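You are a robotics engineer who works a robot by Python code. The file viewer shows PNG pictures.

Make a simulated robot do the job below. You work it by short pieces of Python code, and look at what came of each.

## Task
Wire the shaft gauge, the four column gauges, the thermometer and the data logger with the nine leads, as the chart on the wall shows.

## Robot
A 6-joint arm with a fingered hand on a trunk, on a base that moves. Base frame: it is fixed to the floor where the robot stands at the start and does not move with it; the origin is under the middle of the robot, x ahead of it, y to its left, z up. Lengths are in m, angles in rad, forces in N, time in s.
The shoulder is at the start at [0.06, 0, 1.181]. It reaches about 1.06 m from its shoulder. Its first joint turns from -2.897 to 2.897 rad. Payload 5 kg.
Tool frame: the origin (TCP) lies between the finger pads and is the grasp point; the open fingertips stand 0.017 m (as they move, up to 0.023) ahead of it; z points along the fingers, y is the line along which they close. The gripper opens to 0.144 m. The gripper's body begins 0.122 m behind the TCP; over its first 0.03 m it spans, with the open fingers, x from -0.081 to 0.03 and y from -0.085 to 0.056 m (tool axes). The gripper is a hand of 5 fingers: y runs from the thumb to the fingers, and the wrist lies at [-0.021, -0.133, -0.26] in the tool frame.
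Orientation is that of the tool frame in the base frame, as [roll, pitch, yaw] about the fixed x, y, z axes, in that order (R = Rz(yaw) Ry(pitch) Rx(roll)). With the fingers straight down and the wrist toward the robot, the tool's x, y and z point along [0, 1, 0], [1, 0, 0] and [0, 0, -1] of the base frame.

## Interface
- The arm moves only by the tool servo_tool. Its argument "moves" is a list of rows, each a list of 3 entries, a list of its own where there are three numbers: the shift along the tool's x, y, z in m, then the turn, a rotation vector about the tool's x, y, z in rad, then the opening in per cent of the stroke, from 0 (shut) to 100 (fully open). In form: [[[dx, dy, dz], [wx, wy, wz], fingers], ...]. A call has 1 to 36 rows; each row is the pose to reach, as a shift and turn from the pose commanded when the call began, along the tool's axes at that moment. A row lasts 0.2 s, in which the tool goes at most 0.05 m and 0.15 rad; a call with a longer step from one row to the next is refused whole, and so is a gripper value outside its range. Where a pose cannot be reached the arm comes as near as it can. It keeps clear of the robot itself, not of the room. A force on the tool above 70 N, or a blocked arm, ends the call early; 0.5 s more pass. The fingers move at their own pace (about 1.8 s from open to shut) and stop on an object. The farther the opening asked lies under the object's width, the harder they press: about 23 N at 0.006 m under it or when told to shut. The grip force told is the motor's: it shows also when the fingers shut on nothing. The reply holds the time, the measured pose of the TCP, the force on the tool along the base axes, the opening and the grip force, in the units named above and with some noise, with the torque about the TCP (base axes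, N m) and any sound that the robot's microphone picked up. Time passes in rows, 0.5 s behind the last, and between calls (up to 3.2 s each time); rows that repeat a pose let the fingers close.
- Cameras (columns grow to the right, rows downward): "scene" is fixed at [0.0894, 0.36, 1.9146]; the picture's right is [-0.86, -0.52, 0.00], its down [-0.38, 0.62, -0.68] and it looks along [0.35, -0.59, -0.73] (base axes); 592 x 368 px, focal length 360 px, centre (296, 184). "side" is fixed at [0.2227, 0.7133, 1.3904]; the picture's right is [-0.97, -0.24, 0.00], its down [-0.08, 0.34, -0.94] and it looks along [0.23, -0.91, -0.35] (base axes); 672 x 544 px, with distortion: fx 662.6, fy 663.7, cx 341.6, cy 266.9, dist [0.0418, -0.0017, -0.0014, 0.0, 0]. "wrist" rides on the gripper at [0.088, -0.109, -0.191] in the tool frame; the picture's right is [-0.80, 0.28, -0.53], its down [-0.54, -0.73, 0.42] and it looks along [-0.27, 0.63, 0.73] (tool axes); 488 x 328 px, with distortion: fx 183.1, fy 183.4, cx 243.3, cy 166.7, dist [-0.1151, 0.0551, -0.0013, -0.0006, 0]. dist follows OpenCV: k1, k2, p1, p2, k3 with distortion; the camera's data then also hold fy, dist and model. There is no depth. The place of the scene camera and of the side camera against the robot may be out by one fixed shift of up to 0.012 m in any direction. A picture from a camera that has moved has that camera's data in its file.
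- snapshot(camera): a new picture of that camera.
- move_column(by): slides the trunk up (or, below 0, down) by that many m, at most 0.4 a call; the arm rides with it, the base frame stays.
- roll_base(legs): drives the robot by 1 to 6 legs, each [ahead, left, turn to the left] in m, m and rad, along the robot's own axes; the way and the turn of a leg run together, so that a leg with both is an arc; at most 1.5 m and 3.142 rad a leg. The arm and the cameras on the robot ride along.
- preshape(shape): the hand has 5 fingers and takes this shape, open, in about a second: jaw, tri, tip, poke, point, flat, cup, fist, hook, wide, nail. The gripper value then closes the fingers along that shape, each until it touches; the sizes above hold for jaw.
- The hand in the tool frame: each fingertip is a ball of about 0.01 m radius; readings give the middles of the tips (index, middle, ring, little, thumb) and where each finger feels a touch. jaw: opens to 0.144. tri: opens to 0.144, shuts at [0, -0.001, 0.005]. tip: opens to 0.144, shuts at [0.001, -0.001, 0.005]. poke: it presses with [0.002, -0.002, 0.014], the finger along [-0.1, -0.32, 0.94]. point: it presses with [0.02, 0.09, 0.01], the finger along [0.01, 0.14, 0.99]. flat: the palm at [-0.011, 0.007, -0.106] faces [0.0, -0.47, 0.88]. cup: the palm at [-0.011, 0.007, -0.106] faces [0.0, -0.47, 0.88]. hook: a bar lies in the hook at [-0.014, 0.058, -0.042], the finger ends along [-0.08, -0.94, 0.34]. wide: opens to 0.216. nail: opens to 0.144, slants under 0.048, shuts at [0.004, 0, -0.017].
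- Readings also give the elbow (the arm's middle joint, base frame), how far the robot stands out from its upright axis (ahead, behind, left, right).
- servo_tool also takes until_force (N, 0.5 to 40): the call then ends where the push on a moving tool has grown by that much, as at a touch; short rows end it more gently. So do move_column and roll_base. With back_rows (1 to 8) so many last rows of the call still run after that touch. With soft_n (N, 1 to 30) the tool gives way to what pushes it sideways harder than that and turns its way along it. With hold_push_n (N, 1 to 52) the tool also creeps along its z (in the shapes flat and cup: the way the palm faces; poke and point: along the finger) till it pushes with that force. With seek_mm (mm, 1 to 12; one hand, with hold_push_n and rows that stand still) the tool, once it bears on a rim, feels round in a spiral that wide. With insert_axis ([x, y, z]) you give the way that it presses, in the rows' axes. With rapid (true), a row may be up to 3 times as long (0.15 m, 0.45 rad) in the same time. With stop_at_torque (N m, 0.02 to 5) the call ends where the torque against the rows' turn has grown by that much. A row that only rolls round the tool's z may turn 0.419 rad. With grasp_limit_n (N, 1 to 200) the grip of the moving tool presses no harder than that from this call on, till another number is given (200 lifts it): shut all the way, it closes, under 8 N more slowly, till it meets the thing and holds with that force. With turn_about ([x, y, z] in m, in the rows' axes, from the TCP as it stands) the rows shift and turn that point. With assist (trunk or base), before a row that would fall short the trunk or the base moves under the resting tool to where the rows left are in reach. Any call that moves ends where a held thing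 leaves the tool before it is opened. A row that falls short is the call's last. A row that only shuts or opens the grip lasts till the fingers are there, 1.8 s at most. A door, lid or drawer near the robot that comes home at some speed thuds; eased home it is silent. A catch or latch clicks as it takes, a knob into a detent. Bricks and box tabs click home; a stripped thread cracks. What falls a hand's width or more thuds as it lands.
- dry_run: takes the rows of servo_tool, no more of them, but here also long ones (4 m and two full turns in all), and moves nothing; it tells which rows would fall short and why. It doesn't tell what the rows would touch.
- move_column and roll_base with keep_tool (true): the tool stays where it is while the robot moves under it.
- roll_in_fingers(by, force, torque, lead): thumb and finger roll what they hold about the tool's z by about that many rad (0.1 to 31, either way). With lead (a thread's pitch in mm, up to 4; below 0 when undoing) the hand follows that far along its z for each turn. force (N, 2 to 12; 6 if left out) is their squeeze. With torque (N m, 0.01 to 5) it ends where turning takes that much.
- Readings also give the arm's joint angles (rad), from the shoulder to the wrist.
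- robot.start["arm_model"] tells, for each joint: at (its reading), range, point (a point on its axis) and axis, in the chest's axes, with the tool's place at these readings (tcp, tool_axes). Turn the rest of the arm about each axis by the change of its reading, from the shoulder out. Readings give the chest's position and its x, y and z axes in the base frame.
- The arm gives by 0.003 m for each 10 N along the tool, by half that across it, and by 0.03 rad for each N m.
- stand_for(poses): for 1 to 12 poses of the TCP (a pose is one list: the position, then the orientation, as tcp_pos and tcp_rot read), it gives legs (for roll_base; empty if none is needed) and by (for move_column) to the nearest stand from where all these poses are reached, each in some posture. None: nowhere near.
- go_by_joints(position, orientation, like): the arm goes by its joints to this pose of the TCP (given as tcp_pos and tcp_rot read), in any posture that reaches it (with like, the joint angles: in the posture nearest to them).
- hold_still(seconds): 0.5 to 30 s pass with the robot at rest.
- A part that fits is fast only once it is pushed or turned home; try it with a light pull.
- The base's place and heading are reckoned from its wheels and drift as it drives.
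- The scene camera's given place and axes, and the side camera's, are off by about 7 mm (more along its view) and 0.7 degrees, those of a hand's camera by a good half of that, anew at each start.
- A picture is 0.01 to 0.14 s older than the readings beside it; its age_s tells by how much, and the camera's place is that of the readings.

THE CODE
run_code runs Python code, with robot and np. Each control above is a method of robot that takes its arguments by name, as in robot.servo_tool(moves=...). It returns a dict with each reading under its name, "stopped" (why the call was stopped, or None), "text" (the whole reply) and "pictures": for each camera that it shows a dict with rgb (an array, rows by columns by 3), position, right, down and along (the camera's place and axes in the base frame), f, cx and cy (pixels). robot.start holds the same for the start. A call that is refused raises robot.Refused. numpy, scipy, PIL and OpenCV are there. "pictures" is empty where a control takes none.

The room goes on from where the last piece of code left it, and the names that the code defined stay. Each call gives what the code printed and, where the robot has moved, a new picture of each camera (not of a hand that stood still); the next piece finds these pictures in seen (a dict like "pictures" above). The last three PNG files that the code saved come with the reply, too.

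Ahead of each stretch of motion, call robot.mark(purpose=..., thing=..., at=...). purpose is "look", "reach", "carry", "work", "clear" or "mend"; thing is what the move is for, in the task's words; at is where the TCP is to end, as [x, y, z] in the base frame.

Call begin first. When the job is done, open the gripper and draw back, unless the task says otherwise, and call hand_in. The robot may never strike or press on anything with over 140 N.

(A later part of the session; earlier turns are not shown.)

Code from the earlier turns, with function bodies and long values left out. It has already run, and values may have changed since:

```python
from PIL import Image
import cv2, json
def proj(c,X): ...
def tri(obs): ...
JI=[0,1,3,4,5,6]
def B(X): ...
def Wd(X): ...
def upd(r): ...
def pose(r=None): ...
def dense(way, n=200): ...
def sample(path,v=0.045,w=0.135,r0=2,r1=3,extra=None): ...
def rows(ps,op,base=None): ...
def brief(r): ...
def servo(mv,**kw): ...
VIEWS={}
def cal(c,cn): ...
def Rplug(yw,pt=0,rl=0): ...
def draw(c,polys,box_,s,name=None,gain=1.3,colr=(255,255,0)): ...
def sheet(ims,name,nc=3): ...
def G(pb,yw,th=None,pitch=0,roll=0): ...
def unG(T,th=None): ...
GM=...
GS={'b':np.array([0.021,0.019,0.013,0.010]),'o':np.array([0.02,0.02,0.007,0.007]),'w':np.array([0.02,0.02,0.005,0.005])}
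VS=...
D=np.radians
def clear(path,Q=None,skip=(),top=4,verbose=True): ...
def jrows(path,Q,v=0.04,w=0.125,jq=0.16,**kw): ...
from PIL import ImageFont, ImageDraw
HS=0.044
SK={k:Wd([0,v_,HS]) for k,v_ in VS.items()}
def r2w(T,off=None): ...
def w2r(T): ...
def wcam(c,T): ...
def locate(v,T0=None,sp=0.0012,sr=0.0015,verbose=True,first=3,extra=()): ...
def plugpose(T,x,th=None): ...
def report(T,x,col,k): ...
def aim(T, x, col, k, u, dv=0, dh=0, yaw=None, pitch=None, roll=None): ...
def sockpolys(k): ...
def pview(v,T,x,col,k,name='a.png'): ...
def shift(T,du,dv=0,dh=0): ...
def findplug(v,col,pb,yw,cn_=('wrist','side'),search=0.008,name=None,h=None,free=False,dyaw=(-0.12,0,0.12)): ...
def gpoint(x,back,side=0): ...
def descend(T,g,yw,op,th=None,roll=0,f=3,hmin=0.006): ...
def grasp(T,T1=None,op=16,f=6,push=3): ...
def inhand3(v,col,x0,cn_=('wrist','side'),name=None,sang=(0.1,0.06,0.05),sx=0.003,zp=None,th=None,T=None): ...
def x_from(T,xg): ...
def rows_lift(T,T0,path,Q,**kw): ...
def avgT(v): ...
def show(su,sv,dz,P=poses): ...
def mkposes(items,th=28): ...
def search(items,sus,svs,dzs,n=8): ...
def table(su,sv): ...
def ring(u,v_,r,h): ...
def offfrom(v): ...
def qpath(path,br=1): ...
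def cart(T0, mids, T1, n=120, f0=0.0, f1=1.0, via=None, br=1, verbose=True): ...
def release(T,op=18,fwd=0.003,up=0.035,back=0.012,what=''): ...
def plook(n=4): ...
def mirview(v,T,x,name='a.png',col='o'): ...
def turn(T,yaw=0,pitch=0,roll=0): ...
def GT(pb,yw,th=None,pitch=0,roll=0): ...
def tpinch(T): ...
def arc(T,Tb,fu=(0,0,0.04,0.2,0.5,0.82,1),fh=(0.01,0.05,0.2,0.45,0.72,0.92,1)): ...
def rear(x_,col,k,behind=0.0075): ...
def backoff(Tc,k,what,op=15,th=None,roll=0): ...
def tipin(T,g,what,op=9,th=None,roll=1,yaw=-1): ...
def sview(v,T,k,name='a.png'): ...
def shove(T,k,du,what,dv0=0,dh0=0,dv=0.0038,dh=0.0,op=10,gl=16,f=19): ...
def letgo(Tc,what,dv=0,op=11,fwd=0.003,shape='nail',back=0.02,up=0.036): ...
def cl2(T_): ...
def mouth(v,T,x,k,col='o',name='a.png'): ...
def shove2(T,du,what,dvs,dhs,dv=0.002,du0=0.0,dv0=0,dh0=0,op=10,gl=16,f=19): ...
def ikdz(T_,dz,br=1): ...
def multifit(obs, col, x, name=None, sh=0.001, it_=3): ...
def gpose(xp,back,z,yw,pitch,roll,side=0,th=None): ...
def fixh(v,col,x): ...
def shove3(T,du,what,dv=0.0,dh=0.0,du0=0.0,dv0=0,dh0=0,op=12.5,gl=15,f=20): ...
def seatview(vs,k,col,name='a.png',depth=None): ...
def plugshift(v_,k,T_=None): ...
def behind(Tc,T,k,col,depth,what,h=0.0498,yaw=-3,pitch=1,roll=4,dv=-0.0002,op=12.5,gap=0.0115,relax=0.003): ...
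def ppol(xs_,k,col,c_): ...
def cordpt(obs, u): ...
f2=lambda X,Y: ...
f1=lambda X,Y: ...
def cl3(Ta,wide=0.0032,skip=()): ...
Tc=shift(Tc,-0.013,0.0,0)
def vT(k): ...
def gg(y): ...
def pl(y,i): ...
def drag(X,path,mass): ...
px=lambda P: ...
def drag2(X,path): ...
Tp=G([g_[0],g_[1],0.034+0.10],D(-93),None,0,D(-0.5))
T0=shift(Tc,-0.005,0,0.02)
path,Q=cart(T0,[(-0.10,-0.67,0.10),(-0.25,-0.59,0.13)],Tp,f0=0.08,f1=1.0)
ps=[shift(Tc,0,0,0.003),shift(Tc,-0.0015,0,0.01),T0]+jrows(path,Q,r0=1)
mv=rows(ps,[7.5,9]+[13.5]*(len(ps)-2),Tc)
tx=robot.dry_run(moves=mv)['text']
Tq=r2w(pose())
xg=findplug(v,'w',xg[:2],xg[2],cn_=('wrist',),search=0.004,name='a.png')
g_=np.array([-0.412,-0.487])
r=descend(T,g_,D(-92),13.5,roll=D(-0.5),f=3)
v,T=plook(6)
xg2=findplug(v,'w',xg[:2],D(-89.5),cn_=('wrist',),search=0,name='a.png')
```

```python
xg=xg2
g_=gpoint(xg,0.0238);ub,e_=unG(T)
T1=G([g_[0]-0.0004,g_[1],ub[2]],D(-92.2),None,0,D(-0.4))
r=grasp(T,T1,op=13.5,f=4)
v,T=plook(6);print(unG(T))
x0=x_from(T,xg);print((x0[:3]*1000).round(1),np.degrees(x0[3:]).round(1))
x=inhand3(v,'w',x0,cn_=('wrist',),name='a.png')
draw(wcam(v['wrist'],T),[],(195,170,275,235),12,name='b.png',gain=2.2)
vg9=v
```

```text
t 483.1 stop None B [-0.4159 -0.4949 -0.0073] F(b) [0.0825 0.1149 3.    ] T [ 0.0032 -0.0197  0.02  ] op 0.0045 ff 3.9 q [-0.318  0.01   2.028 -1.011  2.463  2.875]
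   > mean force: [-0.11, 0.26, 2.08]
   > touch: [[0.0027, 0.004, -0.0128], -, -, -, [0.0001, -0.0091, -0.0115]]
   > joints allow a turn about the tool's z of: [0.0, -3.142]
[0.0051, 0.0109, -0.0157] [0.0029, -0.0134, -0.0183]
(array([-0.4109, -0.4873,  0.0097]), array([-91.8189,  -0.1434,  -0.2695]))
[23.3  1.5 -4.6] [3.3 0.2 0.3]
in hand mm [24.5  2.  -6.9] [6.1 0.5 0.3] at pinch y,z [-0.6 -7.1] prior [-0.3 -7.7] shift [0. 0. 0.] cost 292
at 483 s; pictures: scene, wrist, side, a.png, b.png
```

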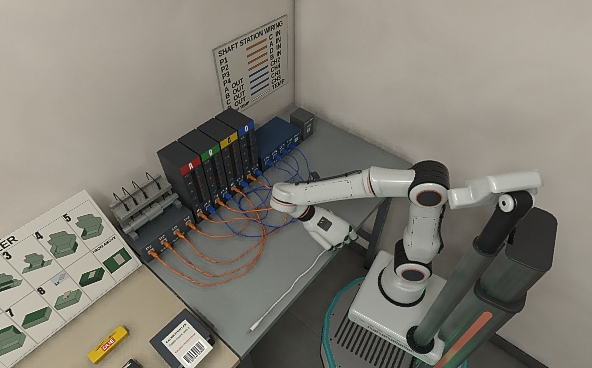

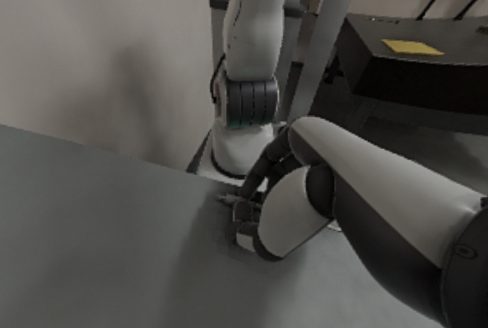

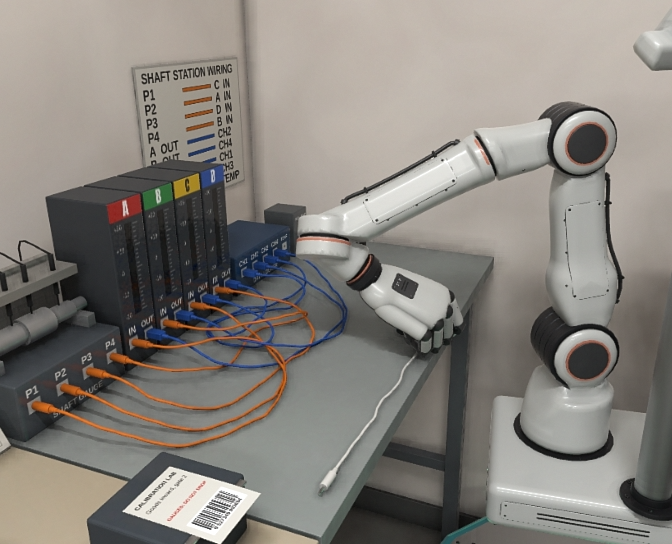

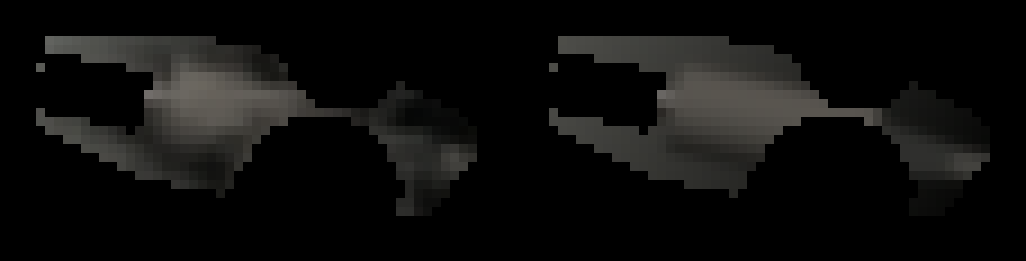

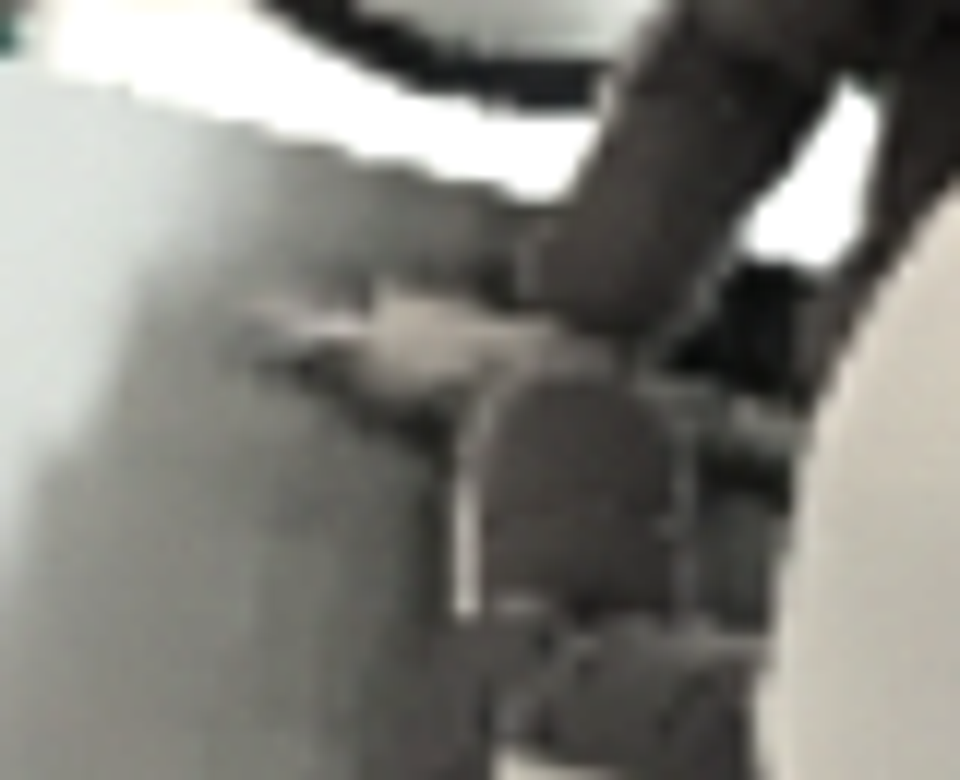

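```python
xn=np.array([0.0238,0.0025,-0.0066,D(4),D(1.5),0])
Tc=r2w(pose());T0=shift(Tc,0.002,-0.002,0.016)
Te=aim(G([-0.06,VS['RT'],0.052],D(-4)),xn,'w','RT',-0.014,0,0.0015,yaw=0,pitch=0,roll=0)
print(unG(Te))
mids=[(-0.37,-0.565,0.05),(-0.30,-0.68,0.062),(-0.20,-0.775,0.066),(-0.11,-0.807,0.06)]
path,Q=cart(T0,mids,Te,f0=0.0,f1=0.92)
print(Q[::10][:,JI].round(2))
ps=rows_lift(Tc,T0,path,Q,v=0.032)
mv=rows(ps,0,Tc);tx=robot.dry_run(moves=mv)['text'];print(len(mv),tx)
```

```text
(array([-0.0517, -0.8113,  0.0527]), array([-4.0014, -1.4963, -0.1047]))
clear [(('lit', 'table'), 0.02, 0), (('ring', 'table'), 0.026, 0), (('ring2', 'table'), 0.03, 0), (('mid', 'table'), 0.031, 0), (('lit2', 'table'), 0.033, 0)]
plug clear mm [(('thumb', 'CH4'), 67.9, 119), (('thumb', 'CH3'), 160.9, 80), (('idx', 'CH4'), 165.6, 90), (('mid', 'CH4'), 194.2, 83)]
qmin [-0.31 -0.22  1.76 -1.39  0.92  1.73] qmax [ 0.44  0.14  2.12 -1.04  2.58  2.8 ]
[[-0.31 -0.01  2.01 -1.08  2.55  2.8 ]
 [-0.25 -0.04  2.   -1.23  2.58  2.62]
 [-0.2  -0.07  2.01 -1.33  2.54  2.47]
 [-0.14 -0.11  2.04 -1.37  2.42  2.37]
 [-0.08 -0.15  2.07 -1.39  2.25  2.29]
 [-0.   -0.19  2.1  -1.38  2.06  2.22]
 [ 0.09 -0.22  2.11 -1.35  1.83  2.14]
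 [ 0.19 -0.22  2.11 -1.3   1.59  2.06]
 [ 0.29 -0.2   2.09 -1.24  1.37  1.98]
 [ 0.36 -0.14  2.04 -1.17  1.17  1.89]
 [ 0.42 -0.06  1.96 -1.1   1.02  1.8 ]
 [ 0.44  0.03  1.87 -1.04  0.92  1.73]]
22 every row is in reach
fingertips at the last pose, as now bent (base frame): [[0.629, -0.767, 0.914], [0.591, -0.741, 0.959], [0.567, -0.731, 0.957], [0.549, -0.725, 0.956], [0.633, -0.742, 0.915]]
at 483 s; pictures: scene, wrist, side
```

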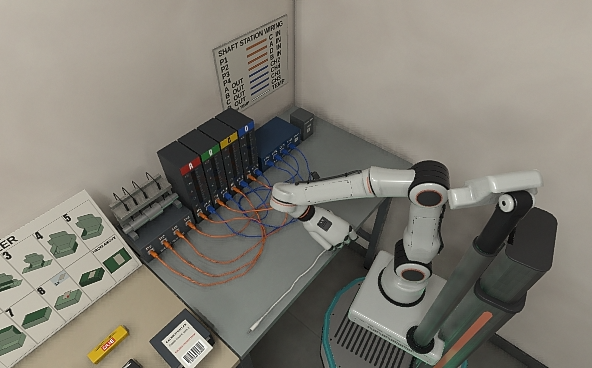

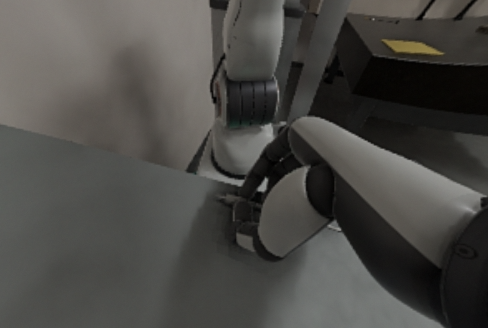

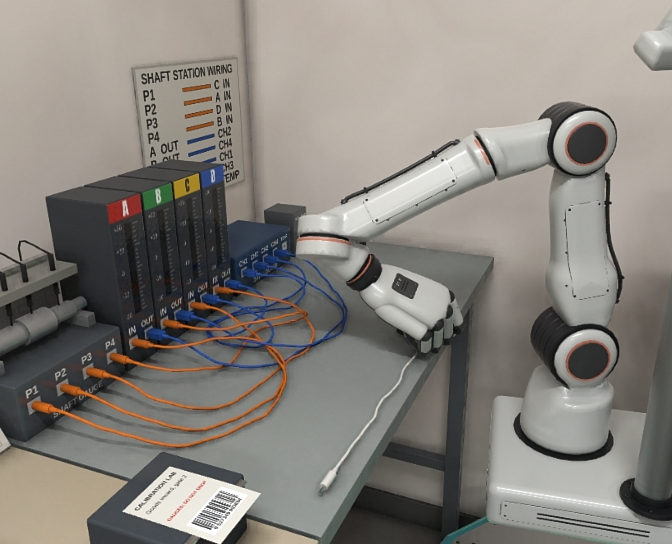

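```python
ks=[k for k in VIEWS if k.startswith('v') and int(k[1:])>=128]
print([(k,unG(VIEWS[k]['T'])[0].round(3).tolist()) for k in ks])
ims=[]
for k,cn in (('v139','side'),('v132','wrist'),('v142','wrist'),('v143','wrist')):
    vv=VIEWS[k];c_=cal(vv['side'],'side') if cn=='side' else wcam(vv['wrist'],vv['T'])
    uv=proj(c_,Wd([0,-0.775,0.05]))[0];bx=(uv[0]-25,uv[1]-35,uv[0]+25,uv[1]+35)
    ims+=[draw(c_,[],bx,8,gain=1.8),draw(c_,sockpolys('RT')+sockpolys('TEMP'),bx,8,gain=1.8)]
sheet(ims,'a.png',4);print(GS)
```

```text
[('v128', [-0.163, -0.833, 0.03]), ('v129', [-0.164, -0.832, 0.012]), ('v130', [-0.164, -0.831, 0.012]), ('v131', [-0.055, -0.589, 0.058]), ('v132', [-0.038, -0.591, 0.052]), ('v133', [-0.033, -0.589, 0.054]), ('v134', [-0.028, -0.591, 0.056]), ('v135', [-0.044, -0.591, 0.052]), ('v136', [-0.043, -0.589, 0.048]), ('v137', [-0.038, -0.591, 0.049]), ('v138', [-0.044, -0.59, 0.051]), ('v139', [-0.37, -0.8, 0.033]), ('v140', [-0.368, -0.791, 0.013]), ('v141', [-0.368, -0.794, 0.011]), ('v142', [-0.047, -0.679, 0.051]), ('v143', [-0.04, -0.68, 0.054]), ('v144', [-0.032, -0.68, 0.054]), ('v145', [-0.021, -0.68, 0.053]), ('v146', [-0.044, -0.682, 0.049]), ('v147', [-0.039, -0.68, 0.05]), ('v148', [-0.043, -0.68, 0.051]), ('v149', [-0.413, -0.487, 0.036]), ('v150', [-0.412, -0.486, 0.011]), ('v151', [-0.411, -0.487, 0.01])]
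{'b': array([0.0207, 0.0176, 0.0134, 0.01  ]), 'o': array([0.0213, 0.0181, 0.0067, 0.0067]), 'w': array([0.0206, 0.0179, 0.0072, 0.0072])}
at 483 s; pictures: a.png
```

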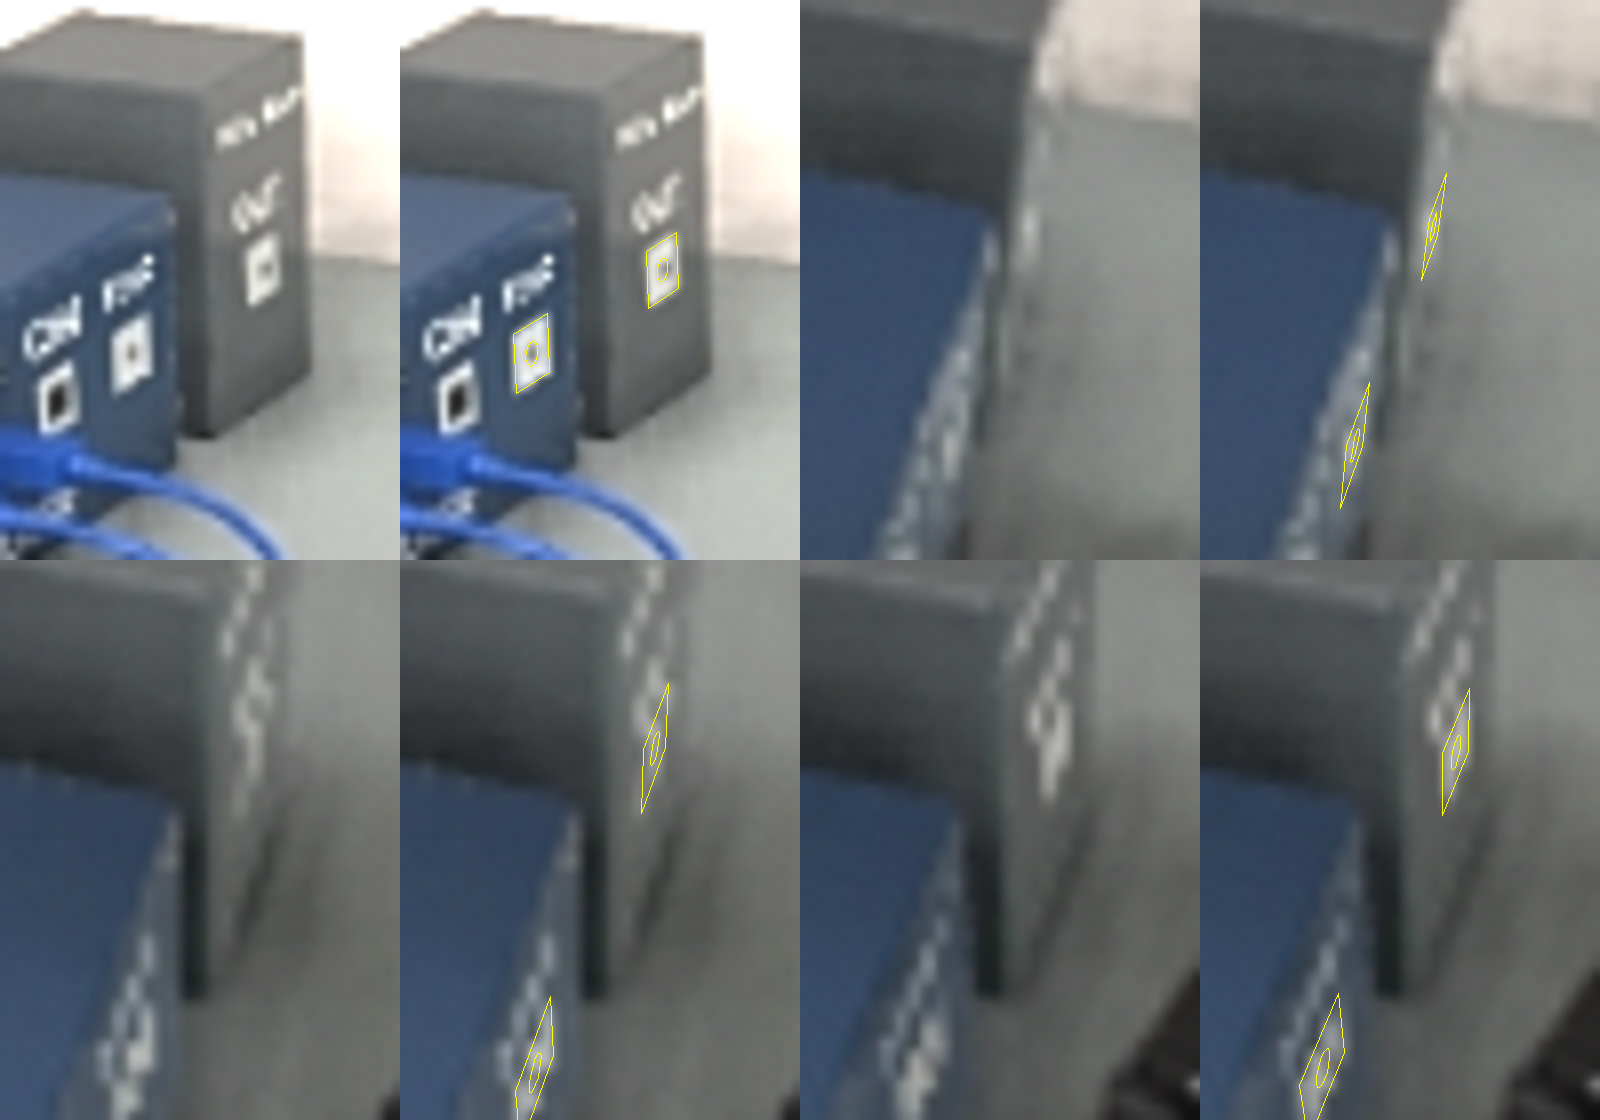

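```python
what="white lead to the thermometer's OUT"
robot.mark(purpose='carry',thing=what,at=[float(a) for a in w2r(Te)[0]])
r=servo(mv,grasp_limit_n=4);Tc=Te
print(r['fingertips'][0],r['fingertips'][4])
v,T=plook(8);print(unG(T))
try:
    T=locate(v,sp=0.0008);print(unG(T))
except Exception as e: print(e)
print(plugshift(v,'CH4'))
x=inhand3(v,'w',xn,name='a.png');report(T,x,'w','RT')
pview(v,T,x,'w','RT','b.png')
```

```text
t 488.7 stop None B [-0.0511 -0.8214  0.0345] F(b) [-0.6229  0.7085 -0.1   ] T [-0.0032  0.0197  0.02  ] op 0.0038 ff 2.9 q [ 0.419  0.141  1.758 -1.054  0.949  1.744]
   > touch: [[0.0026, 0.0038, -0.0117], -, -, -, [0.0022, -0.0064, -0.0127]]
   > joints allow a turn about the tool's z of: [2.793, -5.061]
[0.0051, 0.0109, -0.0157] [0.004, -0.0139, -0.0188]
(array([-0.0513, -0.8137,  0.0523]), array([-4.248 , -1.4433, -0.1082]))
locate n 2 shift(b) mm [-0.1 -0.3  0.1] rot mrad [-0. -0.  0.] sg [0.2 0.2 0.6 1.5 1.5 1.2] cost 0.1
(array([-0.0514, -0.814 ,  0.0524]), array([-4.2454, -1.4422, -0.1083]))
(array([0. , 1.5]), 1.7, array([153., 323.]), 0.31)
in hand mm [24.5 -1.4 -5.8] [-4.3  3.1 -0. ] at pinch y,z [ 0.4 -7.1] prior [ 0.2 -6.8] shift [ 0.  0. -0.] cost 419
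tip-socket mm [-13.5  -8.7   2.4] yaw,pitch,roll [-8.5  1.7 -0.2]
at 489 s; pictures: scene, wrist, side, a.png, b.png
```

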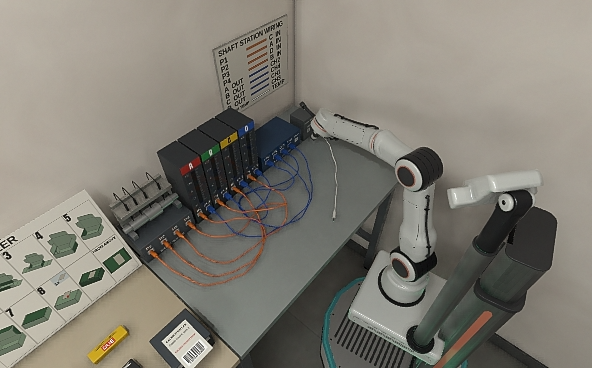

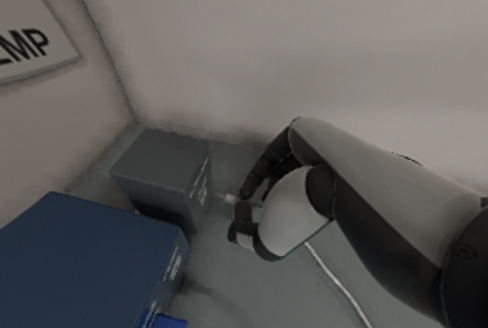

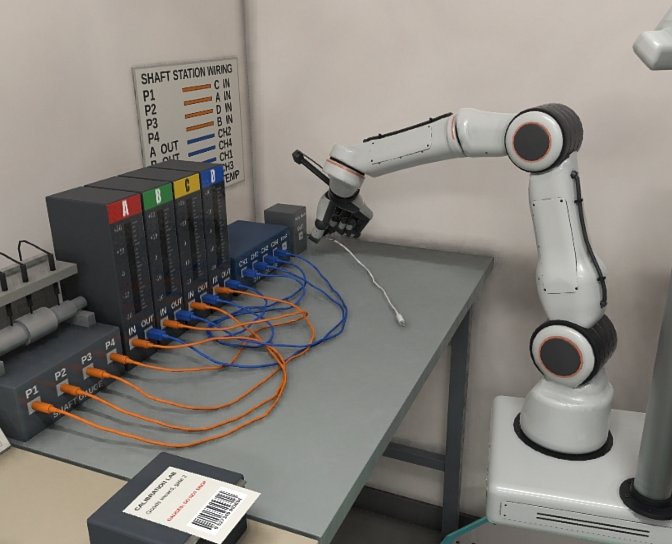

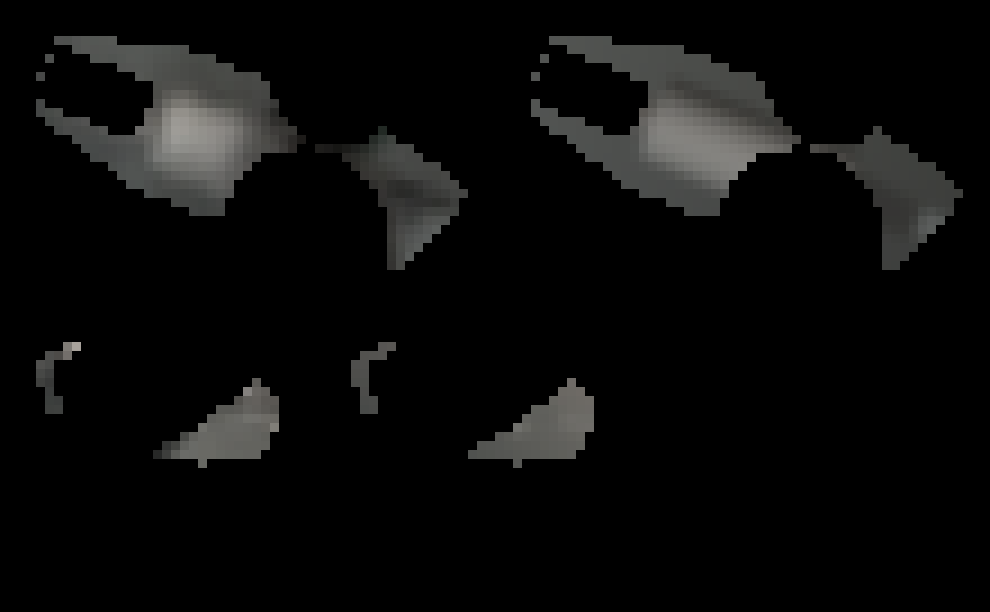

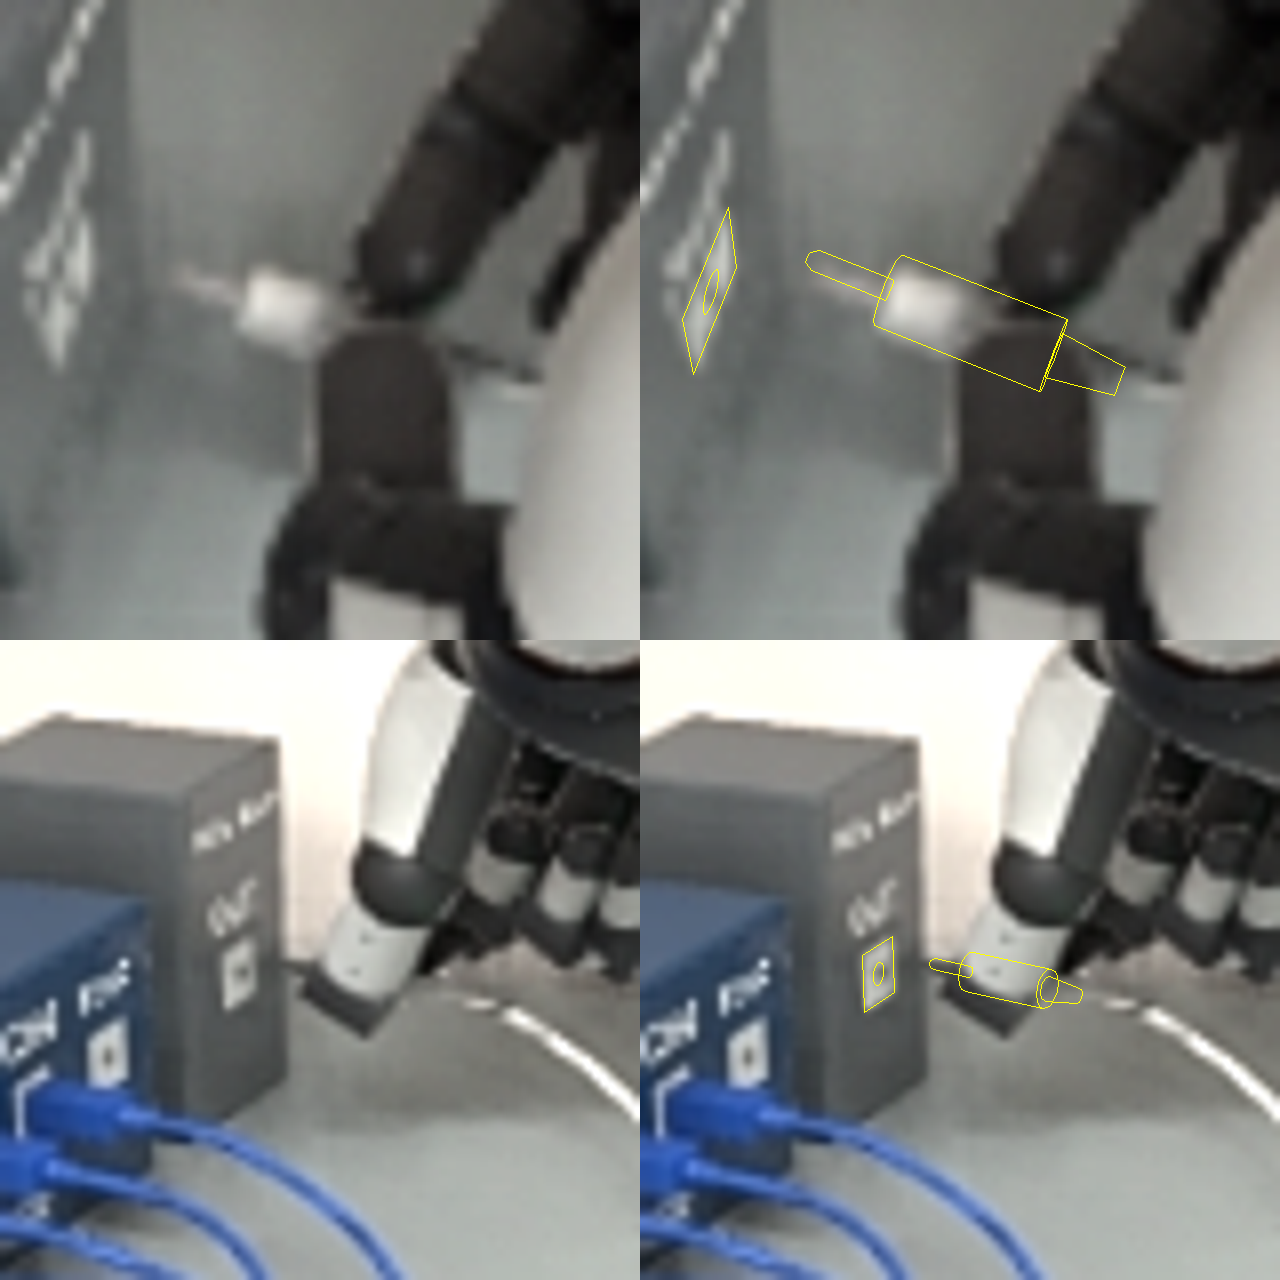

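```python
v,T=plook(16);print(unG(T))
c=wcam(v['wrist'],T);c2=cal(v['side'],'side')
def zoom(c_,bx,s,lo,hi,polys=(),grid=True):
    x0,y0,x1,y1=[int(a) for a in bx];f=(c_['f32'] if 'f32' in c_ else c_['rgb'].astype(np.float32))[y0:y1,x0:x1]
    im=cv2.resize(np.clip((f-lo)/(hi-lo)*255,0,255).astype(np.float32),None,fx=s,fy=s,interpolation=cv2.INTER_CUBIC);im=Image.fromarray(np.clip(im,0,255).astype(np.uint8));d=ImageDraw.Draw(im)
    if grid:
        for X in range((x0//5+1)*5,x1,5):
            d.text(((X-x0+0.5)*s-8,0),str(X),fill=(255,255,0))
            for Y in range((y0//5+1)*5,y1,5): d.ellipse([(X-x0+0.5)*s-1,(Y-y0+0.5)*s-1,(X-x0+0.5)*s+1,(Y-y0+0.5)*s+1],fill=(255,0,0))
        for Y in range((y0//5+1)*5,y1,5): d.text((0,(Y-y0+0.5)*s-5),str(Y),fill=(255,255,0))
    for X in polys:
        uv=(proj(c_,X)-[x0,y0]+0.5)*s
        if len(uv)==1: d.line([uv[0,0]-5,uv[0,1],uv[0,0]+5,uv[0,1]],fill=(0,255,0));d.line([uv[0,0],uv[0,1]-5,uv[0,0],uv[0,1]+5],fill=(0,255,0));continue
        if len(uv)==2: d.line([tuple(a) for a in uv],fill=(0,255,0));continue
        h=cv2.convexHull(uv.astype(np.float32)).reshape(-1,2);d.line([tuple(a) for a in h]+[tuple(h[0])],fill=(255,255,0))
    return im
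zoom(c,(193,178,268,218),20,35,130).save('a.png')
zoom(c2,(290,222,345,250),26,30,190).save('b.png')
print(proj(c,SK['RT']),proj(c2,SK['RT']))
```

```text
(array([-0.0513, -0.8137,  0.0523]), array([-4.248 , -1.4433, -0.1082]))
[[203.548  195.7719]] [[300.3138 235.262 ]]
at 489 s; pictures: a.png, b.png
```

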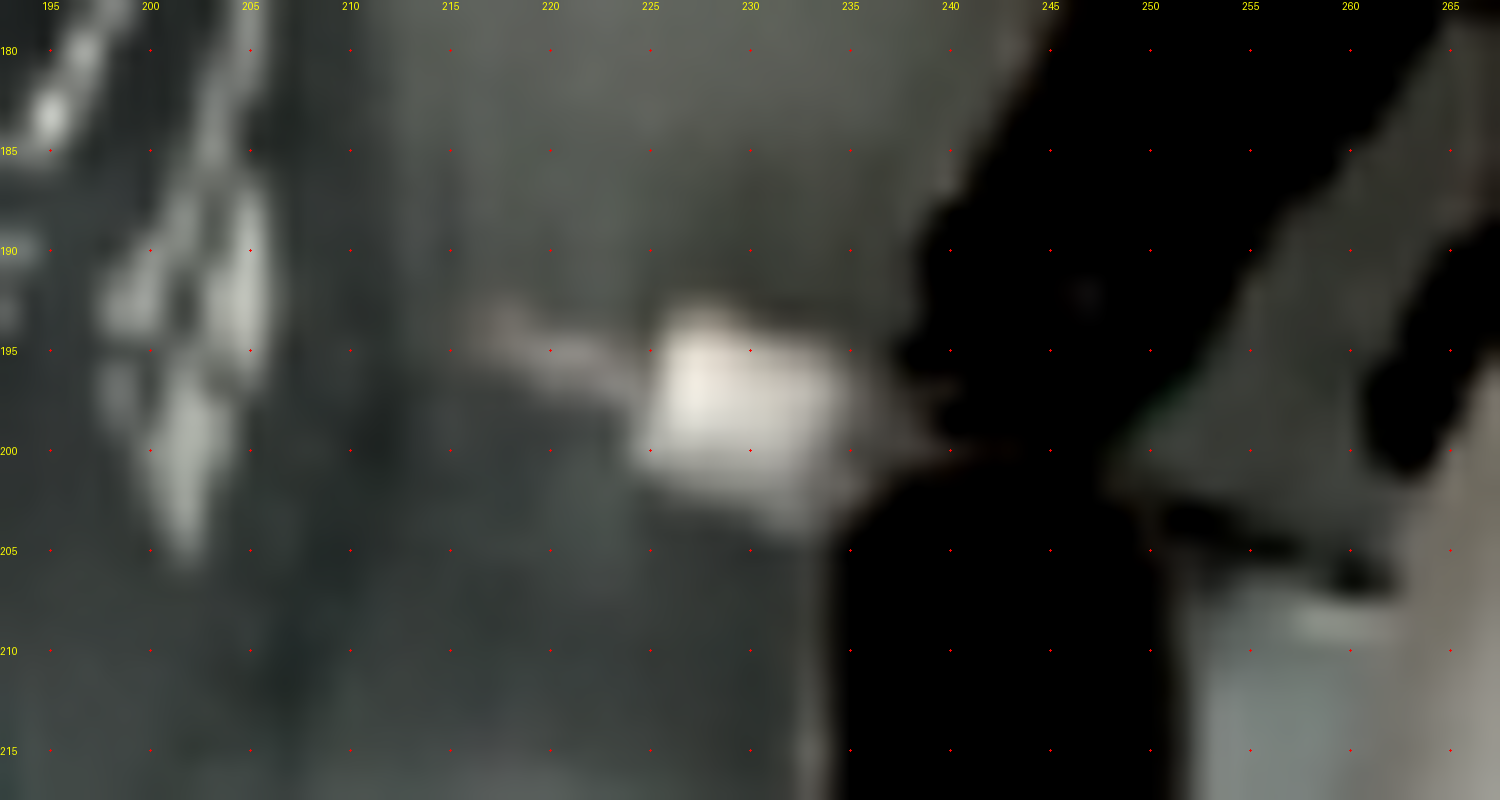

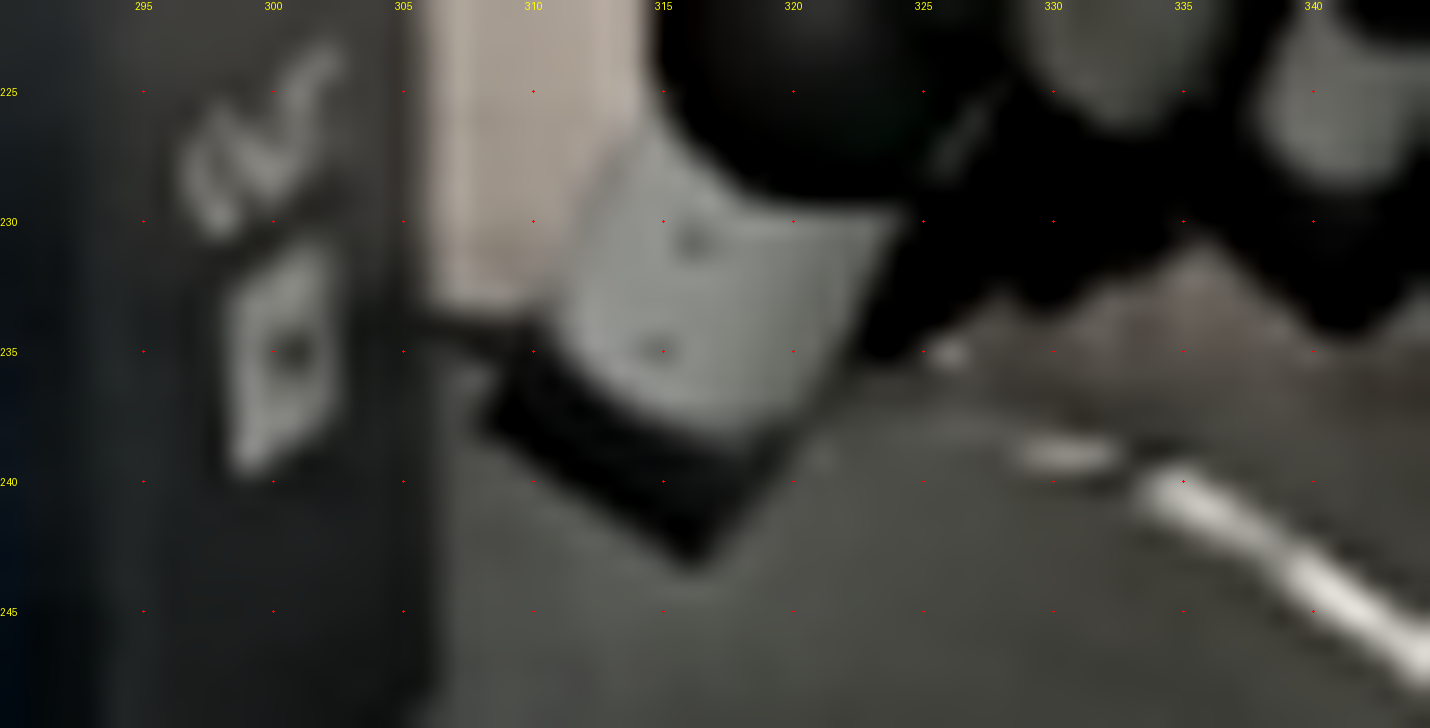

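```python
def f32(c_): return c_['f32'] if 'f32' in c_ else c_['rgb'].astype(np.float32)
bg=np.mean([f32(VIEWS[k]['side']) for k in ('v139','v140','v141')],0)
cb=dict(c2);cb['f32']=bg
cd=dict(c2);cd['f32']=128+(f32(c2)-bg)*2
sheet([zoom(cb,(295,226,335,246),20,30,190),zoom(c2,(295,226,335,246),20,30,190),zoom(cd,(295,226,335,246),20,0,255)],'a.png',2)
print((f32(c2)-bg).mean(2)[230:240,302:312].round(0))
```

```text
[[-13. -10.  -8.  -8.  -5.  -5.  -1.  -2.  -1.   4.]
 [-15. -11. -11. -12.  -8.  -5.  -4.  -5.  -2.  -1.]
 [-12.  -9. -13. -18. -11.  -3.  -2.  -4.  -4.  -4.]
 [-13. -10. -14. -17.  -9.   1.   4.   1. -16. -13.]
 [-16. -11. -14. -15. -24. -34. -29. -26. -31.   1.]
 [-16. -12. -11. -12. -13. -28. -41. -42. -45. -20.]
 [-16. -12. -11. -12. -13. -13. -11. -44. -49. -50.]
 [-16. -11. -10.  -9. -12. -12. -30. -57. -54. -56.]
 [-11.  -8.  -8.  -8. -10. -13. -34. -59. -59. -57.]
 [ -8.  -8.  -8.  -9. -10. -12. -14. -23. -51. -63.]]
at 489 s; pictures: a.png
```

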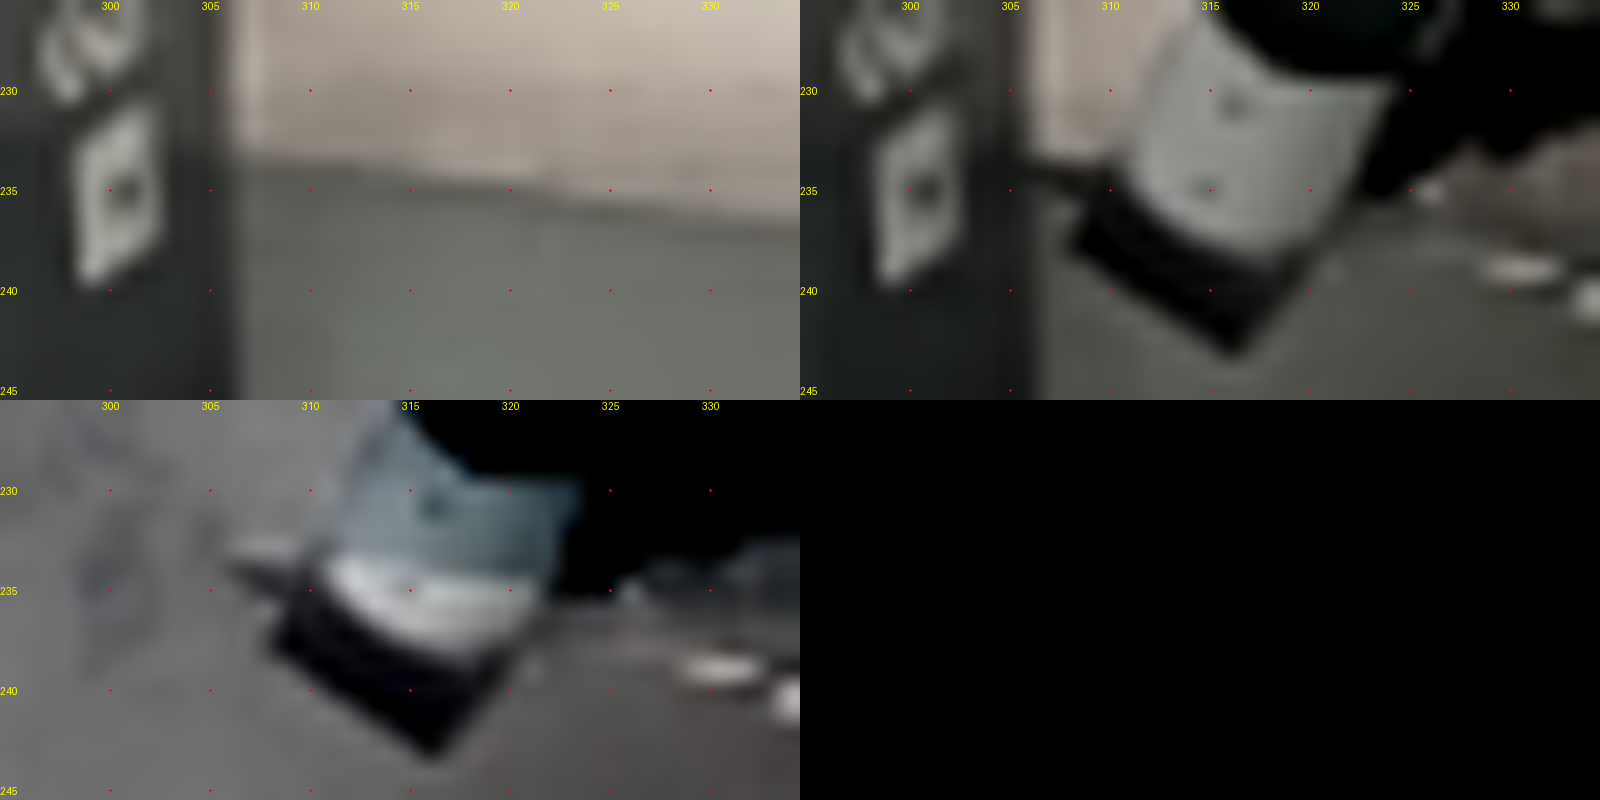

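```python
obs=[(c2,(307.5,234.45),(326,237.7)),(c,(217.3,194.2),(259,207.3))]
for u in (-0.014,-0.028,-0.051,-0.07): print((cordpt(obs,u)-[0,VS['RT'],HS]).round(4))
p1=cordpt(obs,-0.014);p2=cordpt(obs,-0.07);e=p1-p2;print('yaw,pitch',np.degrees([np.arctan2(e[1],e[0]),np.arctan2(e[2],e[0])]))
for u in (-0.012,-0.014,-0.016,-0.028,-0.03): print(u,proj(c,Wd(cordpt(obs,u)))[0].round(1),proj(c2,Wd(cordpt(obs,u)))[0].round(1))
# socket by the same two cameras
for uw_,us_ in (((203.3,196.0),(300.45,235.2)),((203.6,196.6),(300.7,235.0))):
    X,res=tri([(c,np.array(uw_)),(c2,np.array(us_))]);print(B(X)-[0,VS['RT'],HS],res)
R_=Rplug(np.arctan2(e[1],e[0]),np.arctan2(e[2],e[0]),0);pf=cordpt(obs,-0.0285)
print(x_from(T,np.array([pf[0],pf[1],np.arctan2(e[1],e[0]),pf[2],np.arctan2(e[2],e[0]),0]))*[1000,1000,1000,57.3,57.3,57.3])
```

```text
[-0.014  -0.0057  0.0025]
[-0.028  -0.0046  0.0022]
[-0.051  -0.003   0.0017]
[-0.07   -0.0016  0.0014]
yaw,pitch [-4.1248  1.1477]
-0.012 [214.  193.1] [305.8 234.2]
-0.014 [215.4 193.6] [306.5 234.3]
-0.016 [216.9 194.1] [307.2 234.4]
-0.028 [225.9 196.9] [311.6 235.2]
-0.03 [227.4 197.4] [312.3 235.3]
[-0.0002  0.0004  0.0003] [array([ 0.3, -0. ]), array([-0.1,  0. ])]
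[-0.0013  0.0015  0.0013] [array([ 0.4, -0.1]), array([-0.2,  0. ])]
[22.9962  0.2596 -5.5302  0.1184  2.5914  0.1052]
at 489 s; pictures: none, as the robot has not moved
```

```python
xm=np.array([0.0246,0.00026,-0.00546,D(0.1),D(2.6),0])
report(T,xm,'w','RT')
kw=dict(yaw=-0.7,pitch=0,roll=0)
Ta=aim(T,xm,'w','RT',-0.0025,0.0005,0.0004,**kw);print(unG(Ta),[(k,round(d,3)) for k,(d,i) in clear([aim(T,xm,'w','RT',0.016,**kw)],verbose=False,top=3)])
what="white lead into the thermometer's OUT"
robot.mark(purpose='carry',thing=what,at=[float(a) for a in w2r(aim(T,xm,'w','RT',0.005,**kw))[0]])
ps=sample(dense([T,Ta]),v=0.004,w=0.03,r0=0,r1=1)
r=servo(rows(ps,0,T),until_force=2.5,grasp_limit_n=4);Tc=Ta
print(r['fingertips'][0],r['fingertips'][4])
v,T=plook(16);print(unG(T));report(T,xm,'w','RT')
c=wcam(v['wrist'],T);c2=cal(v['side'],'side')
def axpts(T,x_,col='w'):
    p,R=plugpose(T,x_);g=GM[col];return [(p+R[:,0]*a)[None] for a in (g[3],g[3]/2,0,-g[0],-g[0]-0.012)]
cd=dict(c2);cd['f32']=128+(f32(c2)-bg)*2
sheet([zoom(c,(198,180,268,215),20,35,130),zoom(c,(198,180,268,215),20,35,130,axpts(T,xm)+sockpolys('RT'))],'a.png',1)
sheet([zoom(c2,(292,226,332,246),20,30,190),zoom(c2,(292,226,332,246),20,30,190,axpts(T,xm)+sockpolys('RT')),zoom(cd,(292,226,332,246),20,0,255)],'b.png',2)
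```

```text
tip-socket mm [-12.9  -5.7   2.5] yaw,pitch,roll [-4.1  1.2 -0.1]
(array([-0.0408, -0.8097,  0.051 ]), array([-0.8001, -2.6   , -0.0045])) [(('thumb', 'thermo'), 0.012), (('idx', 'thermo'), 0.012), (('ip', 'logger'), 0.013)]
t 489.8 stop None B [-0.0414 -0.8175  0.0348] F(b) [-0.2136  0.0663  0.6   ] T [-0.023   0.0165  0.02  ] op 0.0038 ff 3.2 q [ 0.424  0.157  1.735 -1.012  0.92   1.67 ]
   > touch: [[0.0034, 0.0047, -0.0122], -, -, -, [0.0019, -0.0062, -0.0122]]
   > joints allow a turn about the tool's z of: [2.793, -0.698]
[0.0051, 0.0109, -0.0157] [0.004, -0.0139, -0.0188]
(array([-0.0414, -0.8094,  0.0516]), array([-0.8459, -2.5234, -0.0867]))
tip-socket mm [-3.   0.8  1.1] yaw,pitch,roll [-0.7  0.1 -0.1]
at 490 s; pictures: scene, wrist, side, a.png, b.png
```

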